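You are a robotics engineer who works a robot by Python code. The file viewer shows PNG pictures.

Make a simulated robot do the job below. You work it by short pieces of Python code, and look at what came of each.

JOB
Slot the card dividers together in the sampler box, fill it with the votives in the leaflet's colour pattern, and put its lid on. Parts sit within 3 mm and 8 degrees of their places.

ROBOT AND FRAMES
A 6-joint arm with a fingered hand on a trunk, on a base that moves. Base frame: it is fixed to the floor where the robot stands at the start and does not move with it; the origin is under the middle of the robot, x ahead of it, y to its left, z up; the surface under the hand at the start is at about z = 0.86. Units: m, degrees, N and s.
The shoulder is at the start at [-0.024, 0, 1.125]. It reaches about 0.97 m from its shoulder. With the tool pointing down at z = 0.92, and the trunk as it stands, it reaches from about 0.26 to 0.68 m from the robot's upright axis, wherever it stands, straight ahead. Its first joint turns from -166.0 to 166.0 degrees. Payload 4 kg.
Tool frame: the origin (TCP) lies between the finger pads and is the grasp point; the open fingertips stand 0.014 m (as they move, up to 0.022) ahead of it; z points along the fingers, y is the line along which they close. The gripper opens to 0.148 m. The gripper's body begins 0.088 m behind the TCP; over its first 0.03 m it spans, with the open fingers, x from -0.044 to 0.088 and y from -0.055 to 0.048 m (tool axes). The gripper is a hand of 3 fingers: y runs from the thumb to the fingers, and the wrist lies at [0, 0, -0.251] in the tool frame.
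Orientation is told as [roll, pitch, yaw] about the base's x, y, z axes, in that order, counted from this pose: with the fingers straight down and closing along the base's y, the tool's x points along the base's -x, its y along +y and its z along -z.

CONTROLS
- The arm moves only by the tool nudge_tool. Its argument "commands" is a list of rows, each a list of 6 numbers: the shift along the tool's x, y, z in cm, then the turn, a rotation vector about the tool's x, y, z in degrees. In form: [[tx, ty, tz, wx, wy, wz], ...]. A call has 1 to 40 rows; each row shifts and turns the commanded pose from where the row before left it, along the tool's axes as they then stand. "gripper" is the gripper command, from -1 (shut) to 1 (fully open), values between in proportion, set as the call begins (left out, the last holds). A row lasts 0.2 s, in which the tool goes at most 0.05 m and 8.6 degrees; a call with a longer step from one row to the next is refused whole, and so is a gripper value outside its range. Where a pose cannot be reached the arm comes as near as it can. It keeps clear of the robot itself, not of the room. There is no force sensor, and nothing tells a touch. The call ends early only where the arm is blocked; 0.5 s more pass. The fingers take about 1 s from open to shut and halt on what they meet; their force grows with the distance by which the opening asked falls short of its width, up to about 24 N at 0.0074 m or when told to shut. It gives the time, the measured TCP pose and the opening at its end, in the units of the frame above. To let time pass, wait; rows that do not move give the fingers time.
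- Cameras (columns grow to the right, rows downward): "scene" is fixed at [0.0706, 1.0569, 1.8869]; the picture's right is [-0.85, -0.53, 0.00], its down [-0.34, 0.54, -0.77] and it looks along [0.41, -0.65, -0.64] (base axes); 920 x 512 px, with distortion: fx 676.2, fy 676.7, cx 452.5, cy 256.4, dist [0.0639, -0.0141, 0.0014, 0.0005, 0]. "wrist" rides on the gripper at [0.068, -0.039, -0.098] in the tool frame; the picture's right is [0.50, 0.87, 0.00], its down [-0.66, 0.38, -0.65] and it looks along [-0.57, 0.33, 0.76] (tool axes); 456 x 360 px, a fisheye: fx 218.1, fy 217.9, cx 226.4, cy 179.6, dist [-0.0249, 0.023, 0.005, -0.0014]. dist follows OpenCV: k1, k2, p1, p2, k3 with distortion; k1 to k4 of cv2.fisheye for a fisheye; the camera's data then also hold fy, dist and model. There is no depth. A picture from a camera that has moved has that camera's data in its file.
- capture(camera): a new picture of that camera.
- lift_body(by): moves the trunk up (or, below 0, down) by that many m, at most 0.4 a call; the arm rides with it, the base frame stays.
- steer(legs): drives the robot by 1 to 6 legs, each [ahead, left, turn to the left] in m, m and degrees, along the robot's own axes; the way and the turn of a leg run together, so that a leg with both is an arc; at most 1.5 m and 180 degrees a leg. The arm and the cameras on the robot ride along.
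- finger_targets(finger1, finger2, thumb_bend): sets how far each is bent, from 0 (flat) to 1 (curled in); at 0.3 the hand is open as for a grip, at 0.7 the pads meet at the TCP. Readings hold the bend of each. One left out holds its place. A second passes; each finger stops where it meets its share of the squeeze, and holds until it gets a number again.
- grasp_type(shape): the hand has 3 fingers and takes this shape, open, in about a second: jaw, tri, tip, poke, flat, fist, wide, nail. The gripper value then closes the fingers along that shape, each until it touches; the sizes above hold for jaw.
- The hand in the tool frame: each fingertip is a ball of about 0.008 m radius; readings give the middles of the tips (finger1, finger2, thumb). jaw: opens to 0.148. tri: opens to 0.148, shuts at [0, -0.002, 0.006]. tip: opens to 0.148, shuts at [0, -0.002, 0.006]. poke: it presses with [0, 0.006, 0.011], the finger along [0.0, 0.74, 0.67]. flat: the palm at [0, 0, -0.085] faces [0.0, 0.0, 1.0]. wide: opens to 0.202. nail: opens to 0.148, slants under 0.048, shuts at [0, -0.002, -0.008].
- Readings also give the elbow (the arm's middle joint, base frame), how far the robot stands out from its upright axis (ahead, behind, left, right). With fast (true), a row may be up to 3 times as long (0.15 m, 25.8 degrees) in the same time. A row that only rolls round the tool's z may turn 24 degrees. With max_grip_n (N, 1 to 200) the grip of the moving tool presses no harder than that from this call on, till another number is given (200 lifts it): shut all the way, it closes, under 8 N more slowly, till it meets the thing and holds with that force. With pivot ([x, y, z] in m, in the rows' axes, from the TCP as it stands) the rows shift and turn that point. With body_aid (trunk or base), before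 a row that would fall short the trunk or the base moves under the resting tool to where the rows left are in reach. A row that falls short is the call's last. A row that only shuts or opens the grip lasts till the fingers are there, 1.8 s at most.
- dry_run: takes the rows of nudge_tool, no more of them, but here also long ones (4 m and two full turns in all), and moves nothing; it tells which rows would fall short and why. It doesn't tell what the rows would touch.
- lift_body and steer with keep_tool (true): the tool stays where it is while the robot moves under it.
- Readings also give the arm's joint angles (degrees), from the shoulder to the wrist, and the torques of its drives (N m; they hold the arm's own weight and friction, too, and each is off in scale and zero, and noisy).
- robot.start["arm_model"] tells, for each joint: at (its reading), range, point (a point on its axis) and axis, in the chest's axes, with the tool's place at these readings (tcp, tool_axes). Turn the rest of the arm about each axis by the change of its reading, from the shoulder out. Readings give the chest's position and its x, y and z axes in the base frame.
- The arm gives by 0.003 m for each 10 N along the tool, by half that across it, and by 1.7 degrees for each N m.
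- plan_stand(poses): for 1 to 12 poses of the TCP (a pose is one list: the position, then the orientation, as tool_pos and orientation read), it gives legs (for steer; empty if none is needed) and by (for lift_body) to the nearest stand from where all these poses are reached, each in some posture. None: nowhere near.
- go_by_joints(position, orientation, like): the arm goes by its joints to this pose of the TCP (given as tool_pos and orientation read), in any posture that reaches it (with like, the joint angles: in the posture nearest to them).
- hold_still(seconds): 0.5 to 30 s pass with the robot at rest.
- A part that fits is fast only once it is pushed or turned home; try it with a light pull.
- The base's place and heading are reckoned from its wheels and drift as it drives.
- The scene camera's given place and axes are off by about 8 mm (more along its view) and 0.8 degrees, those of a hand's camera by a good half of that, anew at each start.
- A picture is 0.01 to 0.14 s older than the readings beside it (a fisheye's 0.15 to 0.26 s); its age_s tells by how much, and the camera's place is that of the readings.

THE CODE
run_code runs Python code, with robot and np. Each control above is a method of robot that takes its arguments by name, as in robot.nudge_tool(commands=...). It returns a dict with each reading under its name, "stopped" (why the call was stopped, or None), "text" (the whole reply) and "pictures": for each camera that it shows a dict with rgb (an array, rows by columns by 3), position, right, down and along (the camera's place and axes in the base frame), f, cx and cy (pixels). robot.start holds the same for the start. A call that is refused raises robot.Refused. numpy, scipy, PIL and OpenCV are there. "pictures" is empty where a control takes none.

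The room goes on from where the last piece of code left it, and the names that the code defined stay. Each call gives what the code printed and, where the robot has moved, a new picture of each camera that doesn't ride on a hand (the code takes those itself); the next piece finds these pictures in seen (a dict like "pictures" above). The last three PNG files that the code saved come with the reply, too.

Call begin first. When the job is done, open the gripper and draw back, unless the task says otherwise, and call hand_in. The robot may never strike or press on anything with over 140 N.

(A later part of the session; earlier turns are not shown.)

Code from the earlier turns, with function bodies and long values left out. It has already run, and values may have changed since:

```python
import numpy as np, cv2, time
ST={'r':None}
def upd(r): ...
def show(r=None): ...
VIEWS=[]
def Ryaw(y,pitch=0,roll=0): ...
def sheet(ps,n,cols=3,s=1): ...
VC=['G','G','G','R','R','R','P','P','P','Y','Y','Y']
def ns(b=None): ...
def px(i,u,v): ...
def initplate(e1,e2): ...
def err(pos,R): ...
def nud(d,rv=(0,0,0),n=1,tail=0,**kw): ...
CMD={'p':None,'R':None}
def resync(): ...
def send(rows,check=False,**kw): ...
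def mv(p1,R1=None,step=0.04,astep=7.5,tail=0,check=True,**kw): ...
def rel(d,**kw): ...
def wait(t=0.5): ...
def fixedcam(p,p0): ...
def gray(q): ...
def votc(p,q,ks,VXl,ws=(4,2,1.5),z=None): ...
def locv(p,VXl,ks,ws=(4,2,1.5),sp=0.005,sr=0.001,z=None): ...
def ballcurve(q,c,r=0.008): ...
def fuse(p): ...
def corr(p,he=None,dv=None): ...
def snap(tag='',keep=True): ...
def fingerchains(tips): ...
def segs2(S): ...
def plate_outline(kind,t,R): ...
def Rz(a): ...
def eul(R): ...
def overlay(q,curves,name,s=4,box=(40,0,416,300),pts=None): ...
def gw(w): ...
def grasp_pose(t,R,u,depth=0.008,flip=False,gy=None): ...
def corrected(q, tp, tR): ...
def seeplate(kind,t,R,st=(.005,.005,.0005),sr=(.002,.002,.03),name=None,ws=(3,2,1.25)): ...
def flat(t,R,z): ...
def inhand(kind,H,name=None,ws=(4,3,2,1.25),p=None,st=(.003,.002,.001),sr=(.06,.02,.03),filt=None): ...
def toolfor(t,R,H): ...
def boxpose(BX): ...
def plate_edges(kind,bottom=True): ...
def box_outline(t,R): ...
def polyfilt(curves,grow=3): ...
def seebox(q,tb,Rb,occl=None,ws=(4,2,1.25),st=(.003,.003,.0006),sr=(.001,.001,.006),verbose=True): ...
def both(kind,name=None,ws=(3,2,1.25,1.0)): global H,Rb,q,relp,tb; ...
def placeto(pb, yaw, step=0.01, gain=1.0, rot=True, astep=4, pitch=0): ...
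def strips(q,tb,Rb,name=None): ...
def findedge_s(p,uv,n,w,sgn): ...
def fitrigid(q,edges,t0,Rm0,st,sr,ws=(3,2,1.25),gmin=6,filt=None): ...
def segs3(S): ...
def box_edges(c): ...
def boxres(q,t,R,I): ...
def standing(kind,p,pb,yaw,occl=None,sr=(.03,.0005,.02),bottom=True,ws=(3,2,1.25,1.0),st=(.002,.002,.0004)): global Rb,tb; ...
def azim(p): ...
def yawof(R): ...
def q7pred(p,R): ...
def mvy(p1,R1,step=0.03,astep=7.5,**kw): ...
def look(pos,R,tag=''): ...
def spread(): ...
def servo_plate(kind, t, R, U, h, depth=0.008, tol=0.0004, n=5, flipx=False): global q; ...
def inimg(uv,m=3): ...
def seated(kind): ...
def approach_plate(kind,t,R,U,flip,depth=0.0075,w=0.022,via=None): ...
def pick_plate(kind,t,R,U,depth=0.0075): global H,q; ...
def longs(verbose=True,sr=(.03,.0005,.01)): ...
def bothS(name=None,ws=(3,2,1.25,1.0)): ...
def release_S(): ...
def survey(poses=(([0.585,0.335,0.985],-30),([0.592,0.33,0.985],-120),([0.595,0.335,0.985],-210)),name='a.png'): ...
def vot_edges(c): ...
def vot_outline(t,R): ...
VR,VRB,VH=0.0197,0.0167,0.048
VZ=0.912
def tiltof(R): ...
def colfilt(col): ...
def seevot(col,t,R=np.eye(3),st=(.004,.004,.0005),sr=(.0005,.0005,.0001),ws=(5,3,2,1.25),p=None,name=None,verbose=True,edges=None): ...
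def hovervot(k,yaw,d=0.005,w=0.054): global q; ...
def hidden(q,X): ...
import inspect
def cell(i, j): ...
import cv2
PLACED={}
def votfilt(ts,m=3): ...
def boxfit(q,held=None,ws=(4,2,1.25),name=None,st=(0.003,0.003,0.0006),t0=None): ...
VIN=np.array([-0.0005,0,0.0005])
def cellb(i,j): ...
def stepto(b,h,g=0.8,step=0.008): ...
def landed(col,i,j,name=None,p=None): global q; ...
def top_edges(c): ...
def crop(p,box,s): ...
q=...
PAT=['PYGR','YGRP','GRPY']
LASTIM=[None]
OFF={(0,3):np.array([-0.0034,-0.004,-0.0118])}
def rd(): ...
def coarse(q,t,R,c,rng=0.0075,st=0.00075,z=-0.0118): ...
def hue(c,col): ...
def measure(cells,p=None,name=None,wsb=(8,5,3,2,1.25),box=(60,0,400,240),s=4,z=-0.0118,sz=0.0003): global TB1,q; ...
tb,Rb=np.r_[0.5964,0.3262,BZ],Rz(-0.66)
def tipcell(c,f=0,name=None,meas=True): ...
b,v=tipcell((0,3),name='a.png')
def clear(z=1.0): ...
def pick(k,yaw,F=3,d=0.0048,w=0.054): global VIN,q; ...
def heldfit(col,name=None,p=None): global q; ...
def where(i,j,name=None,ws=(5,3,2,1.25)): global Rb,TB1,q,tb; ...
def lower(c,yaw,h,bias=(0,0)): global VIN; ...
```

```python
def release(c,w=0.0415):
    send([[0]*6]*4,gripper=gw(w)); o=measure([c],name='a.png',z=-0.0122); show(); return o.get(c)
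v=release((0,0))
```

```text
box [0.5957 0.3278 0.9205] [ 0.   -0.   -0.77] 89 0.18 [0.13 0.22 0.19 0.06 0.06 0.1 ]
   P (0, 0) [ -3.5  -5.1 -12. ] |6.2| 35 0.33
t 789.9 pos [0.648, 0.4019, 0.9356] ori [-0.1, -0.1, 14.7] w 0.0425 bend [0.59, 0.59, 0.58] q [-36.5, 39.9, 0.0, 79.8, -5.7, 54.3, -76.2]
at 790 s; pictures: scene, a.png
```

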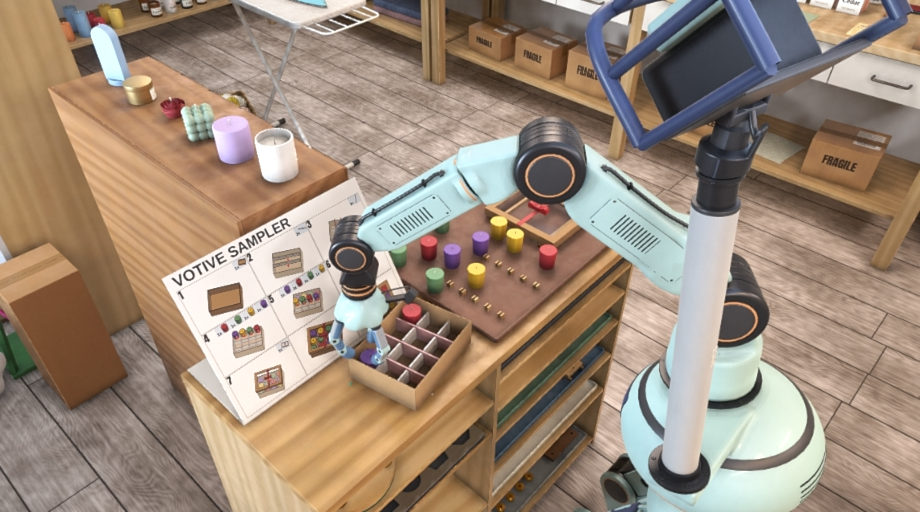

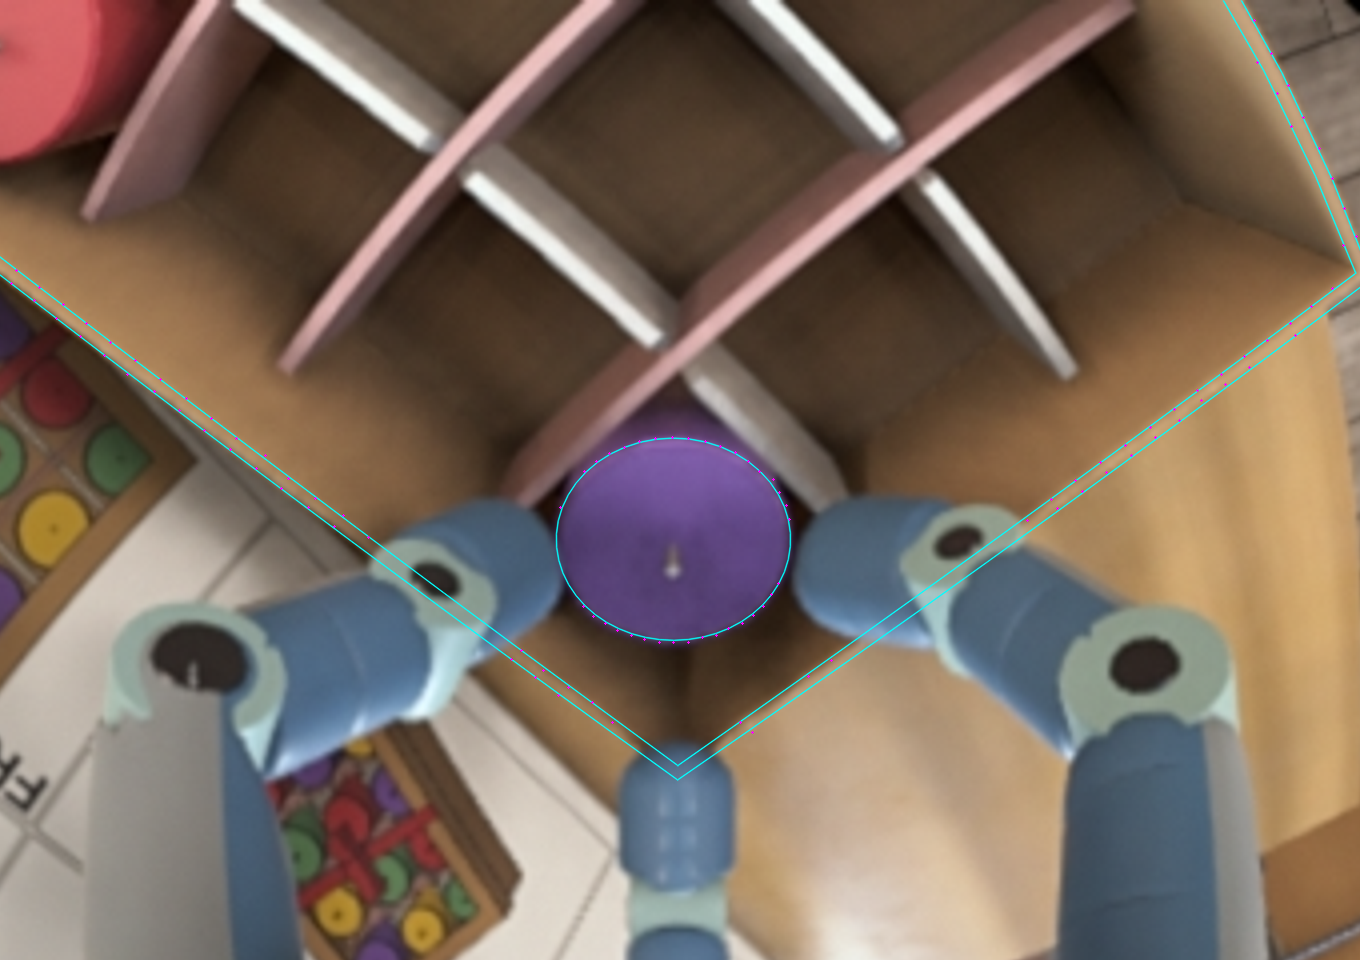

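```python
TZ=-0.0122
def setv(c,v): OFF[c]=v; PLACED[c]=cell(*c)+v
setv((0,0),v)
LN=np.array([0.803,-0.161,-0.574]); LP=np.array([0.68,0.20,0.86])
FD=[150,30,-90]; FN=['finger1','finger2','thumb_bend']
def uvec(a): return np.array([np.cos(np.radians(a)),np.sin(np.radians(a)),0])
def ad(a): return (a+180)%360-180
def wallgap(P): return np.array([0.0736-P[0],0.0986-P[1],0.0736+P[0],0.0986+P[1]])
def planpush(c,v,hb=0.004,so=0.003,wc=0.0105,goal=np.zeros(3)):
    D=VR+np.sqrt(0.008**2-hb**2); v=np.r_[v[:2],0]-goal; a0=np.degrees(np.arctan2(v[1],v[0])); C=cellb(*c)+goal
    for da in sorted(np.arange(-75,76,3),key=abs):
        a=a0+da; u=uvec(a); Ps=C+v+(D+so)*u; Pe=C+v+(D-v@u)*u
        if min(wallgap(Ps).min(),wallgap(Pe).min())<wc: continue
        if any(min(np.hypot(*(P-cellb(*k)-OFF[k])[:2]) for P in (Ps,Pe))<D+0.0012 for k in OFF if k!=c): continue
        best=None
        for f in range(3):
            for yaw in np.arange(-200,100,5):
                fd=yaw+FD[f]
                if abs(ad(fd-a))>75: continue
                if any(min(wallgap(Ps)[m],wallgap(Pe)[m])<wc+0.007*max(0,np.cos(np.radians(fd-90*m))) for m in range(4)): continue
                tcp=tb+Rb@Ps-0.027*uvec(fd); tcp[2]=0.92
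                cl=min(-(tcp+0.112*uvec(yaw+FD[g])+[0,0,0.014]-LP)@LN for g in range(3) if g!=f)
                if cl<0.026 or abs(q7pred(tcp,Ryaw(yaw)))>160: continue
                cam=tcp+0.078*uvec(yaw+210); dc=np.hypot(*(cam-tb)[:2])
                s=abs(ad(fd-a))/60+dc/0.05+abs(ad(yaw-yawof(CMD['R'])))/200+(f==1)*0.2
                if best is None or s<best[0]: best=(s,f,yaw,tcp)
        if best: return dict(a=a,da=da,u=u,Ps=Ps-cellb(*c),f=best[1],yaw=best[2],tcp=best[3],hb=hb,D=D,goal=goal)
def tipcell(c,f=0,name=None,meas=True):
    import io,contextlib
    with contextlib.redirect_stdout(io.StringIO()): o=measure([c] if meas else [],name=name,z=TZ)
    tip=q['tp']+q['tR']@np.array(q['tips'][f]); t,R=TB1
    b=R.T@(tip-t)-cellb(*c); v=o.get(c)
    print('   ball',(b*1000).round(1),'vot',None if v is None else (v*1000).round(1),'box',t.round(4),round(eul(R)[2],2),'bend',ST['r']['bend'][f],np.round(ST['r']['joint torques'][1:4:2],1))
    return b,v
def onefinger(f):
    send([[0]*6],max_grip_n=24); kw={n:0.0 for n in FN}; kw[FN[f]]=0.6; upd(robot.finger_targets(**kw))
def dopush(c,P,stop=0.0005,name='a.png'):
    f=P['f']; u=P['u']; print('push',c,'from',round(P['a']),'da',P['da'],'finger',f,'yaw',P['yaw'])
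    clear(0.985); mvy(P['tcp']+[0,0,0.07],Ryaw(P['yaw'])); onefinger(f); wait(0.8)
    b,v=tipcell(c,f); tgt=P['Ps'].copy(); tgt[2]=0.013; rel(Rb@(tgt-b),step=0.012)
    b,v=tipcell(c,f)
    if np.hypot(*(tgt-b)[:2])>0.0012: rel(Rb@((tgt-b)*[0.7,0.7,0]),check=False); b,v=tipcell(c,f)
    tgt[2]=TZ+P['hb']+0.007; d=tgt-b; d[:2]*=0.6; rel(Rb@d,step=0.005,check=False); b,v=tipcell(c,f)
    tgt[2]=TZ+P['hb']; d=tgt-b; d[:2]*=0.6; rel(Rb@d,step=0.003,check=False); b,v=tipcell(c,f)
    for k in range(14):
        if v is None: break
        rem=(v-P['goal'])[:2]@u[:2]
        if rem<stop: break
        gap=np.hypot(*(b-v)[:2])-VR-np.sqrt(max(1e-6,0.008**2-(b[2]-TZ)**2))
        if (b-P['goal'])[:2]@u[:2]<P['D']-0.003: print('ball far in'); break
        s=min(0.002,max(gap,0)*0.7+min(0.0014,rem*0.8+0.0002))
        lat=(v-b)*[1,1,0]; lat=lat-(lat@u)*u
        rel(Rb@(-u*s+0.3*lat+[0,0,0.4*(TZ+P['hb']-b[2])]),step=0.001,check=False); b,v=tipcell(c,f)
    i1=LASTIM[0]
    rel(Rb@(u*0.002+[0,0,0.003]),step=0.002,check=False); rel([0,0,0.045],step=0.012,check=False); b,v=tipcell(c,f)
    sheet([cv2.resize(x,None,fx=0.65,fy=0.65) for x in (i1,LASTIM[0])],name,2)
    if v is not None: setv(c,v)
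    return v
P=planpush((0,0),OFF[(0,0)]); print(P)
v=dopush((0,0),P)
```

```text
{'a': np.float64(-124.53907613991514), 'da': np.int64(0), 'u': array([-0.567 , -0.8237,  0.    ]), 'Ps': array([-0.0203, -0.0295,  0.    ]), 'f': 0, 'yaw': np.int64(15), 'tcp': array([0.653 , 0.3655, 0.92  ]), 'hb': 0.004, 'D': np.float64(0.02662820323027551), 'goal': array([0., 0., 0.])}
push (0, 0) from -125 da 0 finger 0 yaw 15
   ball [-21.8 -31.4  63.1] vot [ -3.5  -4.8 -12.2] box [0.5954 0.328  0.9208] -0.76 bend 0.6 [-20.5  -6.7]
   ball [-19.7 -28.9  11. ] vot [ -3.2  -4.2 -12.2] box [0.5956 0.3275 0.921 ] -0.8 bend 0.6 [-21.9  -6.4]
   ball [-19.9 -29.1  -0.2] vot [ -3.1  -4.3 -12.2] box [0.5962 0.3282 0.9212] -0.89 bend 0.6 [-21.6  -6.3]
   ball [-19.5 -30.   -9. ] vot [ -2.9  -4.8 -12.2] box [0.5956 0.3274 0.9208] -0.79 bend 0.6 [-21.6  -6. ]
   ball [-18.8 -28.4  -8.8] vot [ -2.9  -4.7 -12.2] box [0.596  0.3281 0.9206] -0.83 bend 0.6 [-21.4  -6.2]
   ball [-18.5 -26.8  -8.5] vot [ -1.9  -3.5 -12.2] box [0.5959 0.3287 0.921 ] -0.82 bend 0.59 [-21.3  -6.1]
   ball [-17.1 -24.9  -7.5] vot [ -1.   -2.1 -12.2] box [0.5963 0.328  0.9209] -0.75 bend 0.6 [-21.8  -6.3]
   ball [-15.3 -23.7  -8.6] vot [  0.3  -0.9 -12.2] box [0.5962 0.3272 0.9209] -0.83 bend 0.6 [-21.8  -6.6]
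   ball [-15.4 -22.1  -7.4] vot [  0.8   0.2 -12.2] box [0.5963 0.3288 0.921 ] -0.77 bend 0.6 [-22.3  -6.2]
   ball [-15.7 -22.7  38.6] vot [  0.4   0.2 -12.2] box [0.5958 0.3274 0.9206] -0.7 bend 0.6 [-21.3  -6.4]
at 809 s; pictures: scene, a.png
```

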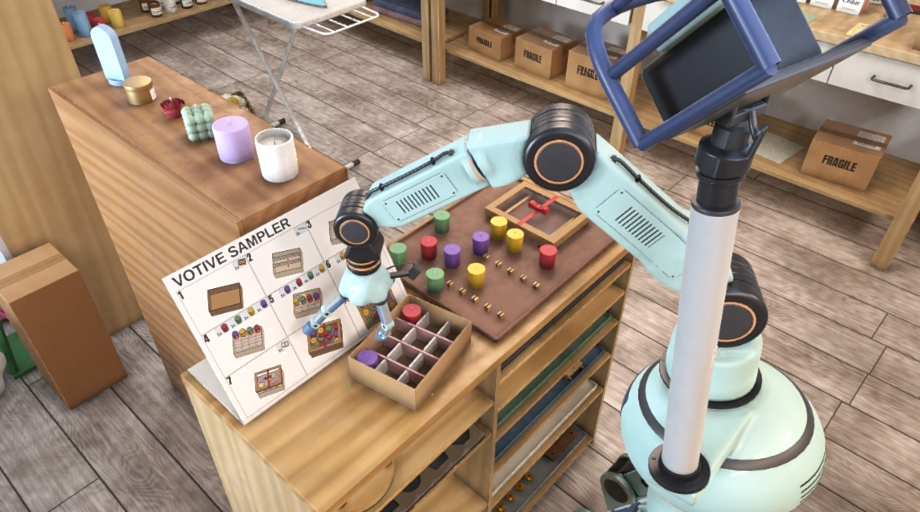

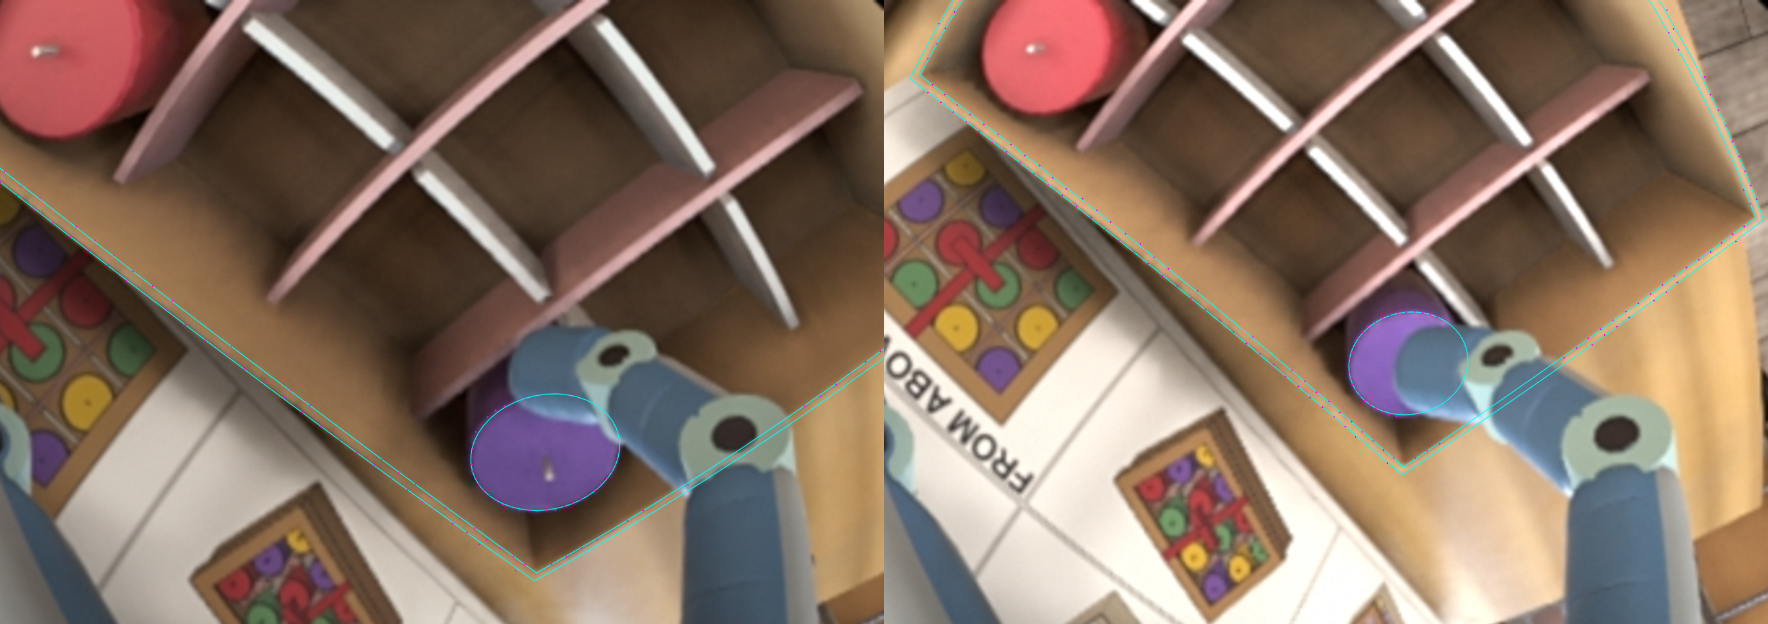

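```python
t=pick(2,-90)
b=lower((0,2),-90.7,0.012,bias=(-0.002,0))
for h in (0.008,0.005,0.0025):
    stepto(b,h-VIN[2],0.6,0.002); b=where(0,2,'a.png')-[-0.002,0,0]; print(ST['r']['bend'],ST['r']['joint torques'])
heldfit('G','b.png',p=VIEWS[-1])
```

```text
vot [0.6622 0.1324 0.9114] tilt [-0. -0.] 60 0.36 | in tool [ 0.2   1.65 25.95] w 0.0538
vot [0.6627 0.1326 0.9114] tilt [-0.  0.] 53 0.34 | in tool [ 0.71  0.09 17.61] w 0.0538
vot [0.663  0.1326 0.9116] tilt [-0.  0.] 55 0.25 | in tool [0.71 0.35 0.48] w 0.0538
vot [0.6621 0.1305 0.9114] tilt [-0.  0.] 39 0.29 | in tool [-1.53 -0.47  0.57] w 0.0366
t 823.2 pos [0.6622, 0.1326, 0.9115] ori [0.2, 0.0, -89.9] w 0.0366 bend [0.61, 0.6, 0.6] q [-9.3, 35.3, 0.0, 90.9, -1.8, 46.1, -0.8]
vot [0.6621 0.1314 0.9202] tilt [0. 0.] 28 0.2 | in tool [-1.4  -0.56  0.6 ] w 0.037
vot [0.6446 0.3007 1.0078] tilt [ 0. -0.] 36 0.17 | in tool [-1.35 -0.66  0.69] w 0.0354
box [0.5962 0.3259 0.9205] [-0.    0.   -0.65] 104 0.23 [0.1  0.25 0.21 0.06 0.06 0.11]
  votive top in cell [-1.2  0.1 87.5] ori [0.0, 0.1, -90.3] w 0.0354
box [0.5961 0.3263 0.92  ] [ 0.   -0.   -0.62] 104 0.16 [0.09 0.21 0.16 0.06 0.06 0.1 ]
  votive top in cell [-2.3 -0.5 51.6] ori [0.0, 0.1, -90.3] w 0.0354
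box [0.5959 0.3267 0.9207] [-0.   -0.01 -0.7 ] 102 0.21 [0.09 0.23 0.15 0.06 0.06 0.1 ]
  votive top in cell [-2.1 -0.9 29.8] ori [0.0, 0.1, -90.3] w 0.0362
box [0.5961 0.3264 0.9207] [-0.01 -0.02 -0.55] 92 0.26 [0.11 0.24 0.15 0.06 0.06 0.11]
  votive top in cell [-2.9 -0.2 15.1] ori [0.0, 0.1, -90.3] w 0.0362
box [0.596  0.3256 0.9211] [-0.01 -0.02 -0.49] 87 0.21 [0.1  0.22 0.13 0.05 0.06 0.1 ]
  votive top in cell [-2.1  0.4 11.3] ori [0.0, 0.1, -90.3] w 0.0362
vot [0.6434 0.3011 0.933 ] tilt [-0.  0.] 35 0.17 | in tool [-0.94 -0.91  0.05] w 0.0362
[[0.0202, 0.0121, 0.0062], [-0.0227, 0.0139, 0.0051], [-0.0004, -0.0267, 0.0062]]
box [0.5957 0.3266 0.9207] [-0.01 -0.02 -0.55] 82 0.23 [0.11 0.23 0.12 0.05 0.06 0.09]
  votive top in cell [-1.9  0.4  7.5] ori [0.0, 0.1, -90.3] w 0.0368
[0.61, 0.6, 0.6] [-0.78, -20.8, -1.05, -6.54, -0.04, -0.02, 0.1]
box [0.5968 0.3266 0.9203] [-0.01 -0.02 -0.5 ] 91 0.2 [0.1  0.21 0.1  0.05 0.06 0.08]
  votive top in cell [-1.8  0.5  3.6] ori [0.0, 0.1, -90.3] w 0.0368
[0.61, 0.6, 0.6] [-1.42, -20.32, -0.9, -6.06, -0.07, -0.03, 0.12]
box [0.597  0.327  0.9216] [-0.   -0.02 -0.57] 93 0.22 [0.1  0.22 0.11 0.05 0.06 0.08]
  votive top in cell [-1.6 -0.1  2. ] ori [0.0, 0.1, -90.3] w 0.0368
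[0.61, 0.6, 0.6] [-1.11, -20.88, -1.09, -6.02, -0.02, -0.13, 0.13]
vot [0.6449 0.302  0.9242] tilt [-0.  0.] 36 0.2 | in tool [-0.94 -0.78  0.06] w 0.0368
at 839 s; pictures: scene, a.png, b.png
```

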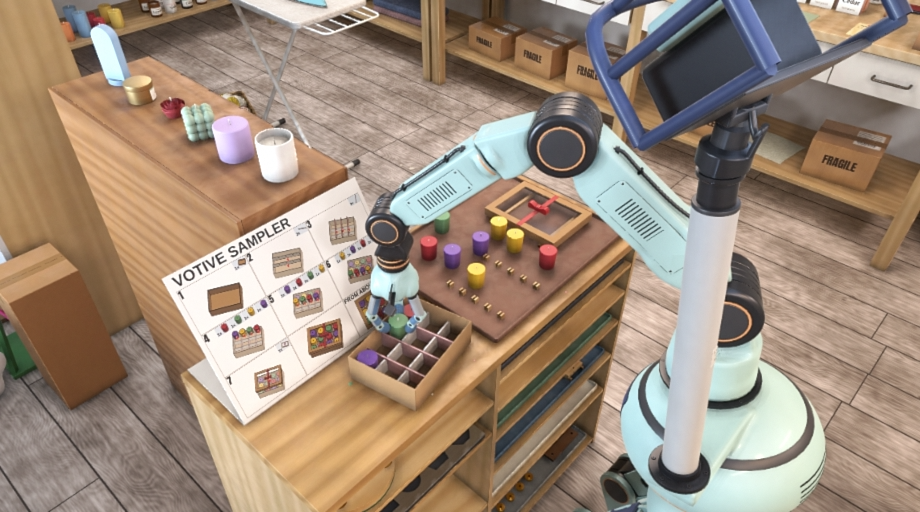

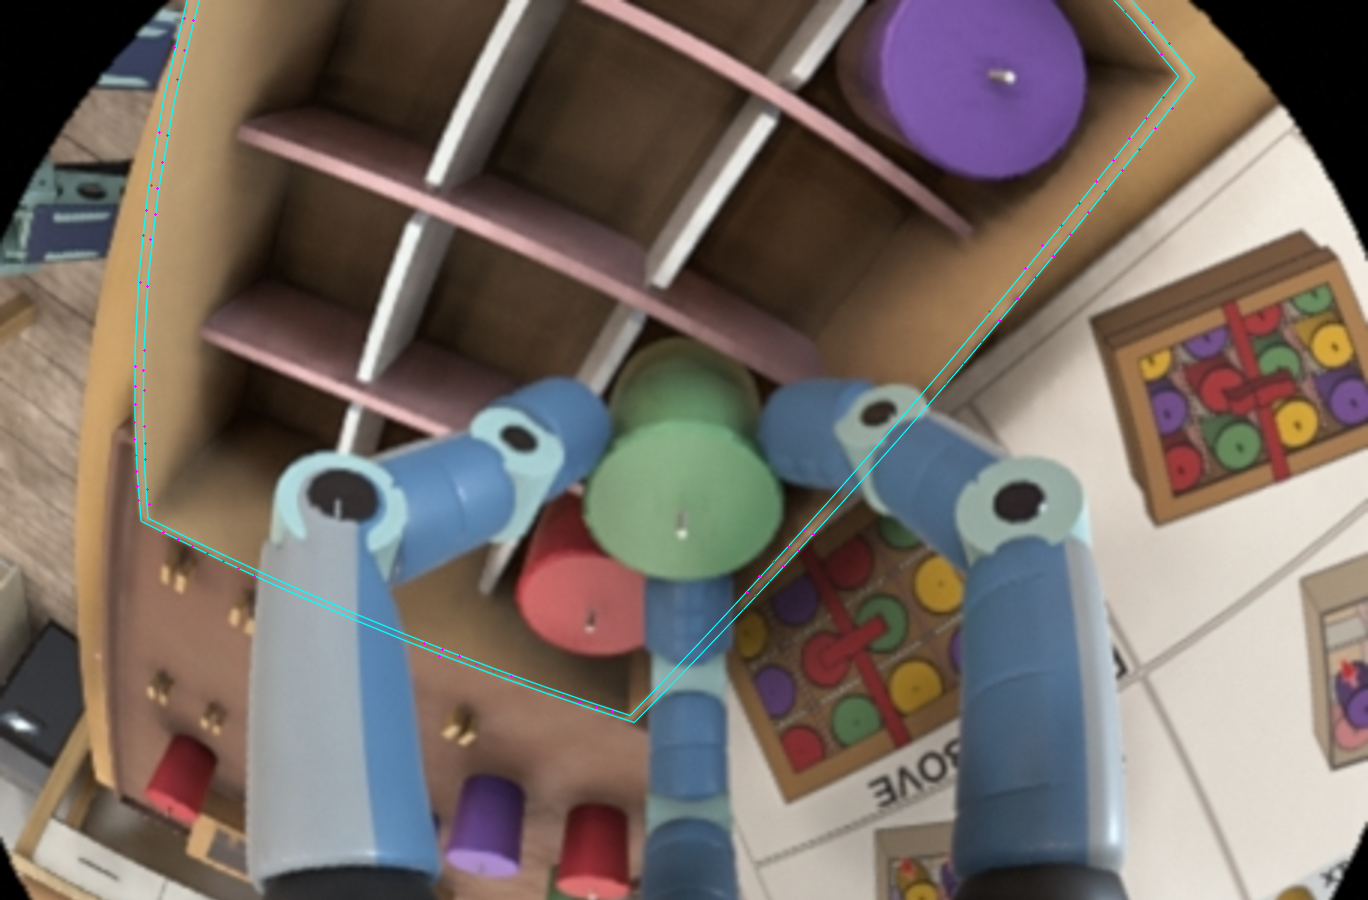

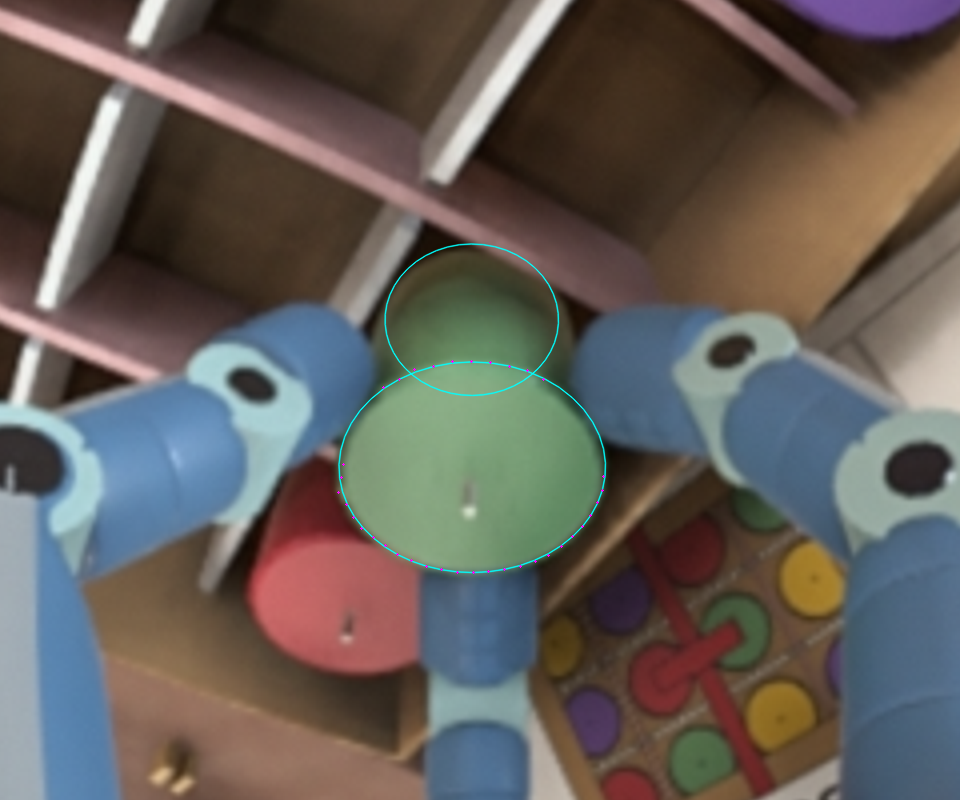

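```python
stepto(b,-0.001,0.6,0.002); b=where(0,2)-[-0.002,0,0]; print(ST['r']['bend'],ST['r']['joint torques'])
v=release((0,2))
```

```text
box [0.5959 0.3256 0.9208] [-0.01 -0.02 -0.68] 88 0.23 [0.1  0.35 0.13 0.05 0.06 0.1 ]
  votive top in cell [-2.6  0.6  0.1] ori [0.0, 0.0, -90.3] w 0.0367
[0.61, 0.6, 0.6] [-0.86, -20.52, -1.19, -6.13, -0.09, -0.09, 0.07]
box [0.5961 0.3263 0.9209] [-0.01 -0.02 -0.51] 99 0.26 [0.1  0.22 0.1  0.05 0.06 0.08]
   G (0, 2) [ -4.9  -5.9 -12.1] |7.7| 31 0.2
t 841.8 pos [0.6436, 0.3028, 0.9218] ori [0.0, 0.0, -90.3] w 0.0406 bend [0.6, 0.59, 0.59] q [-27.1, 35.5, 0.0, 90.1, -4.6, 47.7, 19.2]
at 842 s; pictures: scene, a.png
```

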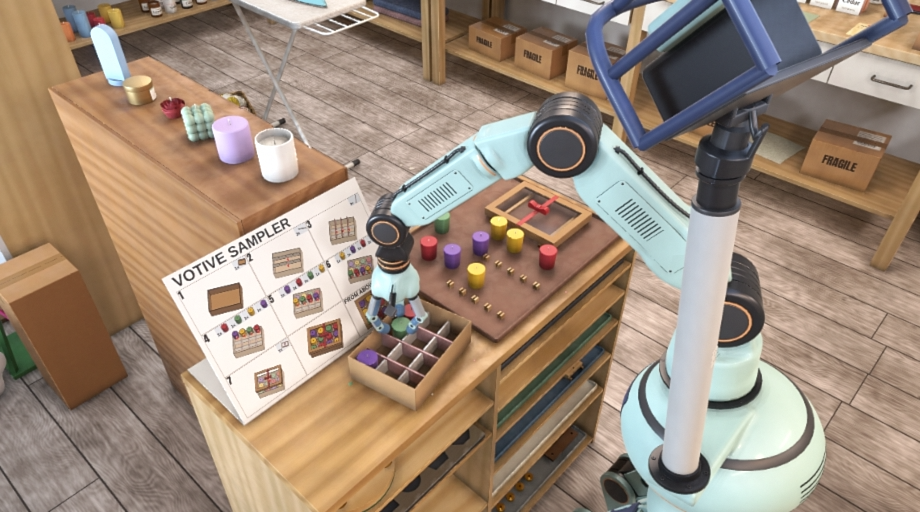

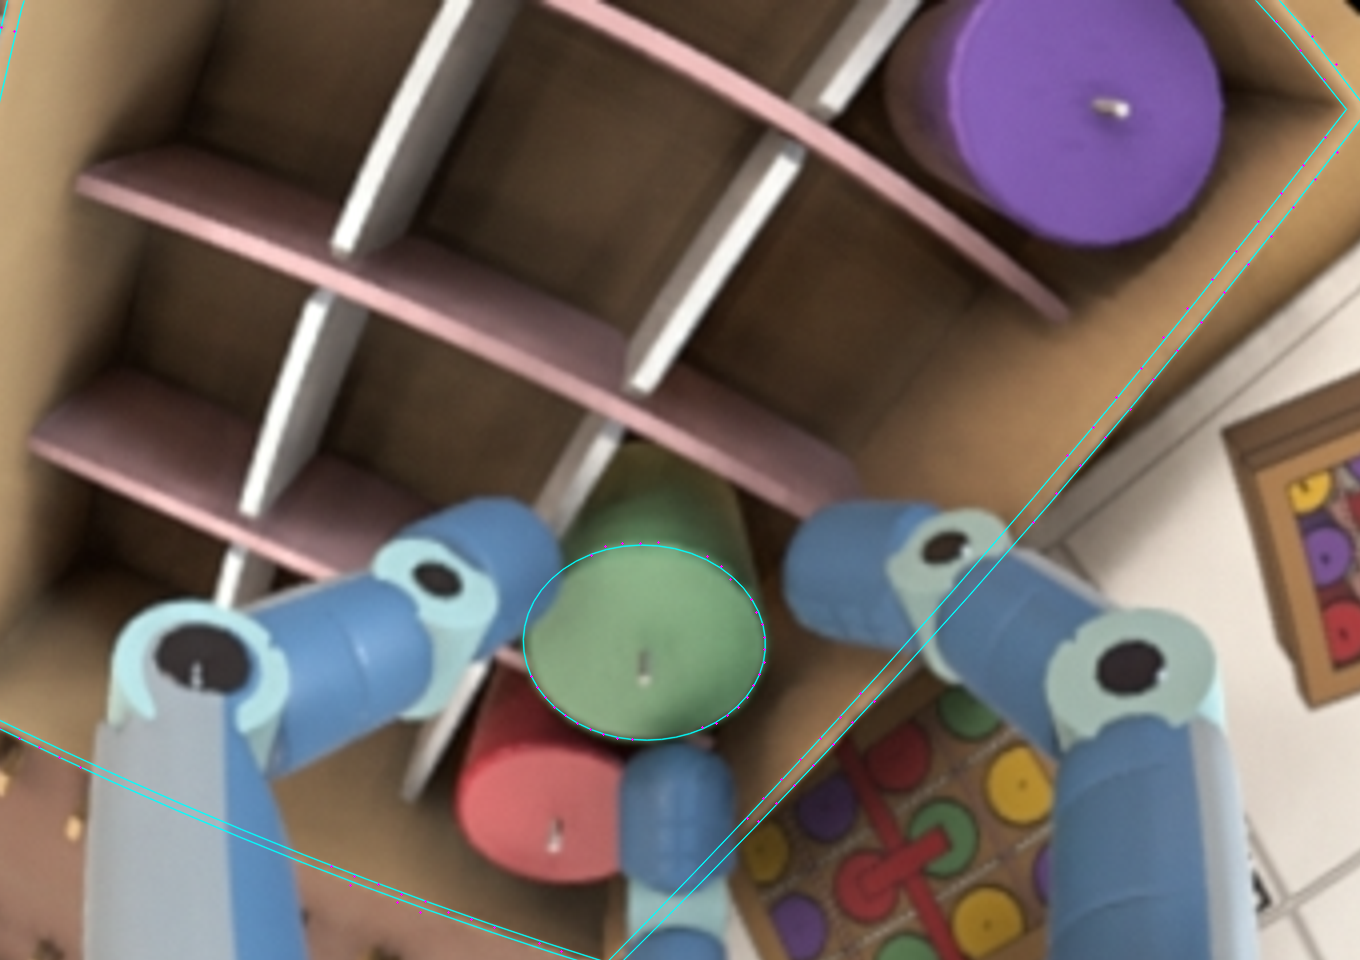

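```python
setv((0,2),v)
rel([0,0,0.02],step=0.006,check=False); rel([0,0,0.04],step=0.015)
o=measure([(0,2),(0,3),(0,0)],z=TZ); setv((0,2),o[(0,2)])
P=planpush((0,2),OFF[(0,2)]); print(P)
v=dopush((0,2),P)
```

```text
box [0.5975 0.327  0.9203] [ 0.   -0.   -0.57] 129 0.17 [0.08 0.24 0.16 0.06 0.06 0.08]
   G (0, 2) [ -4.6  -6.1 -12.2] |7.6| 44 0.23
   R (0, 3) [ -0.1  -0.  -12.2] |0.1| 33 0.15
   P (0, 0) [  0.5   0.1 -12.1] |0.5| 35 0.17
{'a': np.float64(-126.85761697933266), 'da': np.int64(0), 'u': array([-0.5998, -0.8001,  0.    ]), 'Ps': array([-0.0223, -0.0298,  0.    ]), 'f': 2, 'yaw': np.int64(-100), 'tcp': array([0.6503, 0.2675, 0.92  ]), 'hb': 0.004, 'D': np.float64(0.02662820323027551), 'goal': array([0., 0., 0.])}
push (0, 2) from -127 da 0 finger 2 yaw -100
   ball [-18.1 -29.8  65. ] vot [ -4.8  -4.9 -12.1] box [0.5962 0.3262 0.9202] -0.75 bend 0.37 [-19.3  -6.4]
   ball [-17.4 -30.5  22.2] vot [ -4.9  -5.4 -11.9] box [0.596  0.3259 0.9209] -0.57 bend 0.62 [-20.   -5.9]
   ball [-20.  -29.3  21.6] vot [ -4.9  -5.5 -12. ] box [0.597  0.3256 0.9206] -0.61 bend 0.62 [-19.8  -6.4]
   ball [-22.4 -29.5  -1.6] vot [ -4.7  -5.2 -11.9] box [0.5962 0.3259 0.9199] -0.48 bend 0.62 [-20.5  -5.9]
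   ball [-22.1 -29.9  -6.8] vot [ -4.8  -4.7 -11.9] box [0.597  0.3261 0.9206] -0.53 bend 0.62 [-19.9  -5.3]
   ball [-22.  -28.4  -6.5] vot [ -4.6  -4.7 -12. ] box [0.5963 0.3254 0.9203] -0.52 bend 0.61 [-20.3  -5.9]
   ball [-19.6 -26.9  -9.4] vot [ -4.6  -4.8 -12.1] box [0.5963 0.3258 0.9205] -0.51 bend 0.62 [-20.3  -5.7]
   ball [-18.2 -26.3  -7.5] vot [ -4.2  -3.5 -12. ] box [0.5966 0.3254 0.9207] -0.49 bend 0.61 [-20.1  -5.5]
   ball [-17.8 -23.7  -6.3] vot [ -3.4  -1.9 -12. ] box [0.5964 0.3261 0.92  ] -0.52 bend 0.62 [-20.3  -6. ]
   ball [-17.2 -20.6  -6.5] vot [ -2.6   0.  -11.9] box [0.5966 0.3254 0.9209] -0.51 bend 0.62 [-20.6  -5.6]
   ball [-16.4 -20.3  -6.1] vot [ -1.3   1.6 -11.9] box [0.5966 0.3252 0.9205] -0.47 bend 0.61 [-20.2  -6. ]
   ball [-18.9 -22.5  38. ] vot [ -1.5   0.9 -12. ] box [0.5958 0.3255 0.9203] -0.63 bend 0.62 [-19.6  -6.7]
at 867 s; pictures: scene, a.png
```

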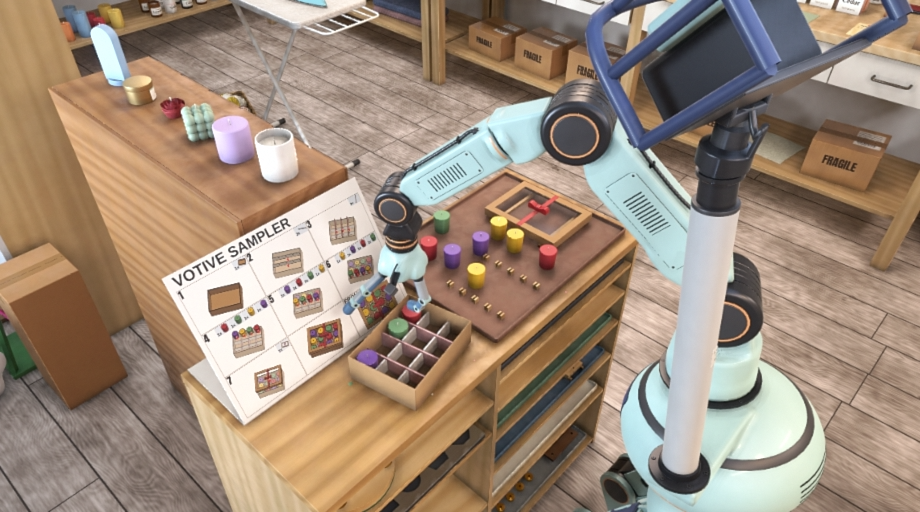

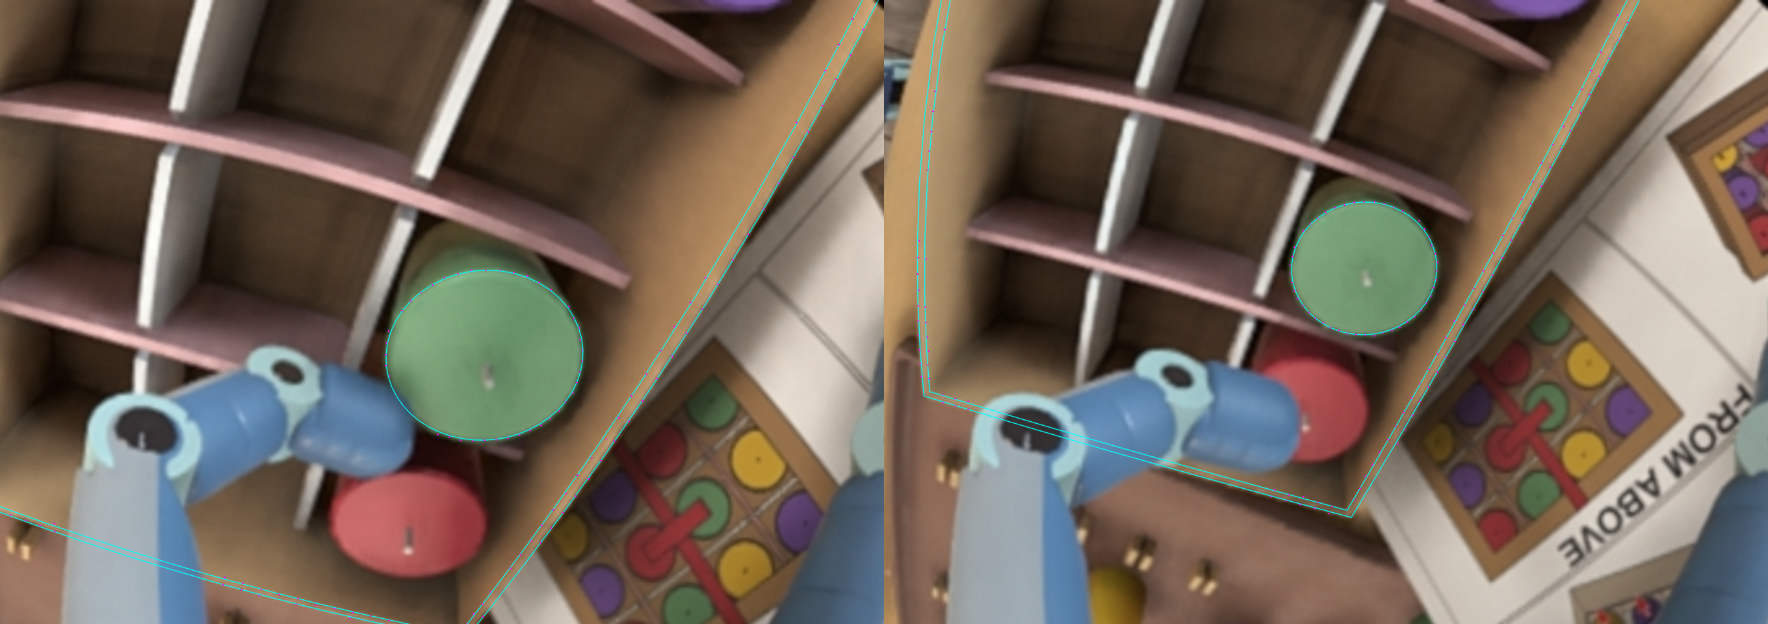

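```python
print(ST['r']['fingertips'])
src=inspect.getsource(planpush).replace("for f in range(3):","for f in range(2):"); exec(src)
src=inspect.getsource(dopush).replace("onefinger(f); wait(0.8)","onefinger(f); wait(1.0); T=np.array(ST['r']['fingertips']); assert T[f,2]-np.delete(T,f,0)[:,2].max()>0.018 and abs(ST['r']['bend'][f]-0.6)<0.03"); DOPUSH_SRC=src; exec(src)
t=pick(9,-90,F=2)
b=lower((0,1),-90.7,0.009,bias=(-0.0015,0))
for h in (0.005,0.0015):
    stepto(b,h-VIN[2],0.6,0.002); b=where(0,1,'a.png')-[-0.0015,0,0]; print(ST['r']['bend'],ST['r']['joint torques'])
heldfit('Y','b.png',p=VIEWS[-1]); print(ST['r']['fingertips'])
```

```text
[[0.0975, 0.057, -0.0145], [-0.0982, 0.0565, -0.0146], [-0.0002, -0.0159, -0.0063]]
vot [0.5935 0.0736 0.912 ] tilt [-0.  0.] 68 0.18 | in tool [ 0.32  1.43 26.23] w 0.0531
vot [0.5931 0.0733 0.9118] tilt [-0.  0.] 57 0.22 | in tool [-0.42 -0.46 16.74] w 0.0531
vot [0.5929 0.0731 0.9118] tilt [-0.  0.] 64 0.18 | in tool [-0.23  0.13  1.36] w 0.0531
vot [0.5942 0.0735 0.9116] tilt [-0.  0.] 54 0.17 | in tool [0.13 1.45 1.38] w 0.0354
t 880.7 pos [0.5928, 0.0731, 0.9135] ori [-0.2, 0.1, -89.7] w 0.0354 bend [0.6, 0.6, 0.61] q [-2.0, 28.0, 0.0, 105.3, -0.4, 39.3, -9.3]
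vot [0.5947 0.0737 0.9213] tilt [ 0. -0.] 32 0.12 | in tool [0.02 1.43 1.49] w 0.0359
vot [0.6486 0.3531 1.0064] tilt [0. 0.] 31 0.17 | in tool [0.26 1.54 1.05] w 0.0357
box [0.5974 0.326  0.9202] [-0.01 -0.   -0.6 ] 117 0.19 [0.12 0.15 0.22 0.05 0.06 0.1 ]
  votive top in cell [ 0.7  1.9 86.3] ori [0.2, -0.1, -90.7] w 0.0357
box [0.5969 0.3266 0.9209] [-0.01 -0.   -0.6 ] 118 0.17 [0.11 0.13 0.16 0.05 0.06 0.1 ]
  votive top in cell [-2.2 -0.4 50.5] ori [0.2, -0.1, -90.7] w 0.0357
box [0.5966 0.3261 0.9199] [-0.02 -0.01 -0.59] 112 0.22 [0.11 0.12 0.14 0.05 0.06 0.09]
  votive top in cell [-2.2 -1.5 30.7] ori [0.2, -0.1, -90.7] w 0.0357
box [0.5967 0.3261 0.9207] [-0.01 -0.   -0.46] 113 0.23 [0.11 0.1  0.12 0.05 0.06 0.08]
  votive top in cell [-1.2  1.1 11.5] ori [0.2, -0.1, -90.7] w 0.0357
box [0.5971 0.3261 0.9206] [ 0.01 -0.01 -0.58] 109 0.25 [0.11 0.11 0.12 0.05 0.06 0.08]
  votive top in cell [-1.5 -0.3  7.6] ori [0.2, -0.1, -90.7] w 0.0357
vot [0.6458 0.3505 0.9285] tilt [-0.  0.] 39 0.1 | in tool [0.39 1.53 0.95] w 0.0357
[[0.0231, 0.0142, 0.0062], [-0.0234, 0.0126, 0.0055], [-0.0005, -0.0249, 0.0069]]
box [0.5969 0.3263 0.9208] [-0.   -0.   -0.56] 110 0.24 [0.11 0.1  0.12 0.05 0.06 0.09]
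  votive top in cell [-1.5 -0.2  4. ] ori [0.2, -0.1, -90.7] w 0.0354
[0.6, 0.6, 0.61] [-1.74, -21.74, -1.19, -6.28, -0.04, -0.02, 0.13]
box [0.596  0.3263 0.9204] [-0.   -0.   -0.49] 118 0.23 [0.1  0.1  0.1  0.05 0.06 0.08]
  votive top in cell [-2.   0.6  0.9] ori [0.2, -0.1, -90.7] w 0.0354
[0.6, 0.6, 0.61] [-1.75, -20.84, -1.15, -6.41, -0.06, -0.07, 0.08]
vot [0.6439 0.3519 0.9218] tilt [-0.  0.] 37 0.1 | in tool [0.55 1.23 0.82] w 0.0354
[[0.0234, 0.0129, 0.0061], [-0.0234, 0.0126, 0.0055], [-0.0005, -0.0249, 0.0069]]
at 896 s; pictures: scene, a.png, b.png
```

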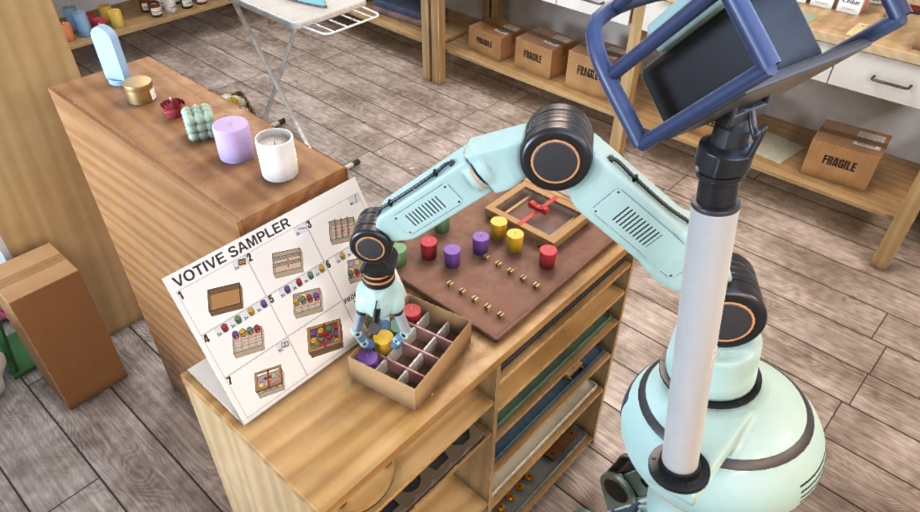

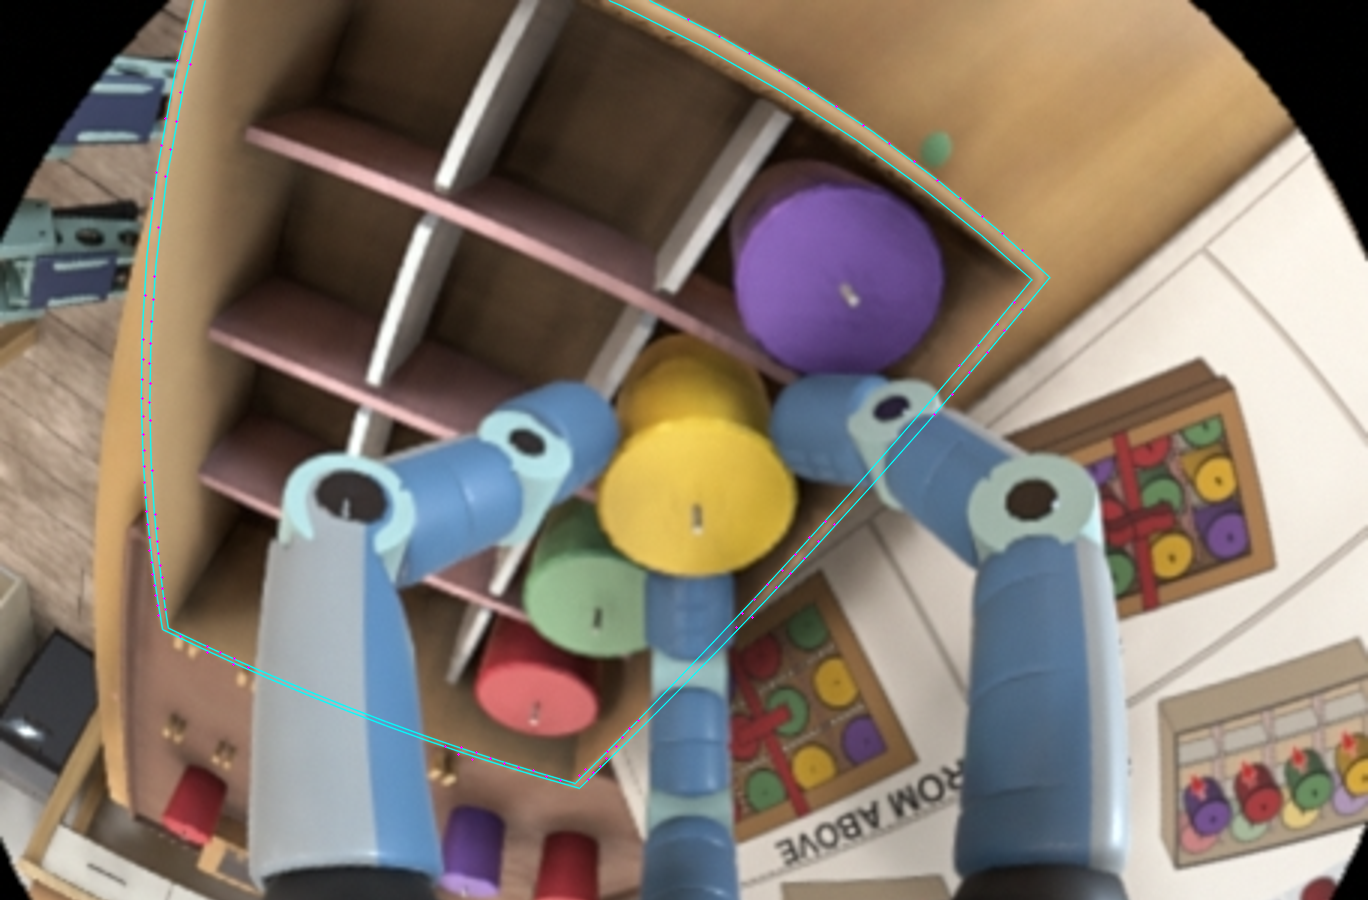

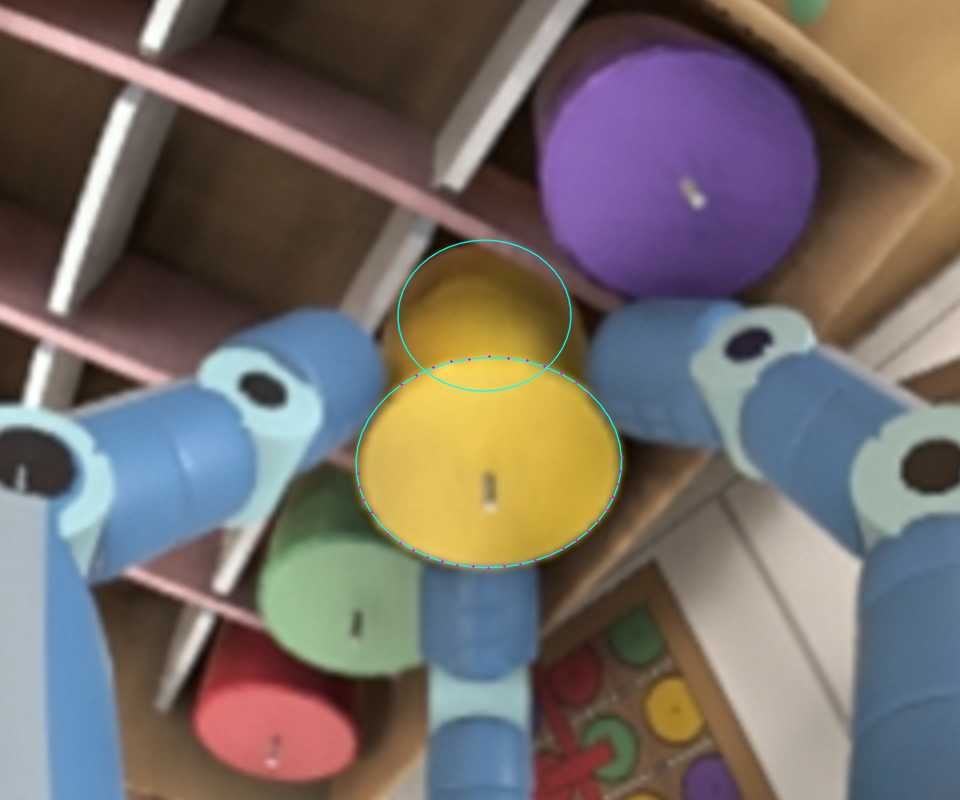

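```python
send([[0]*6]*4,gripper=gw(0.0365)); show(); print(ST['r']['fingertips'])
t=heldfit('Y','b.png')
```

```text
t 897.1 pos [0.643, 0.3511, 0.9228] ori [0.2, -0.1, -90.7] w 0.0373 bend [0.6, 0.6, 0.6] q [-32.0, 37.5, 0.0, 86.3, -5.4, 49.8, 24.7]
[[0.0234, 0.0129, 0.0061], [-0.0232, 0.0142, 0.0061], [0.0, -0.0259, 0.0065]]
vot [0.6437 0.3518 0.9213] tilt [-0. -0.] 3 0.05 | in tool [0.42 0.96 1.49] w 0.0366
at 898 s; pictures: scene, b.png
```

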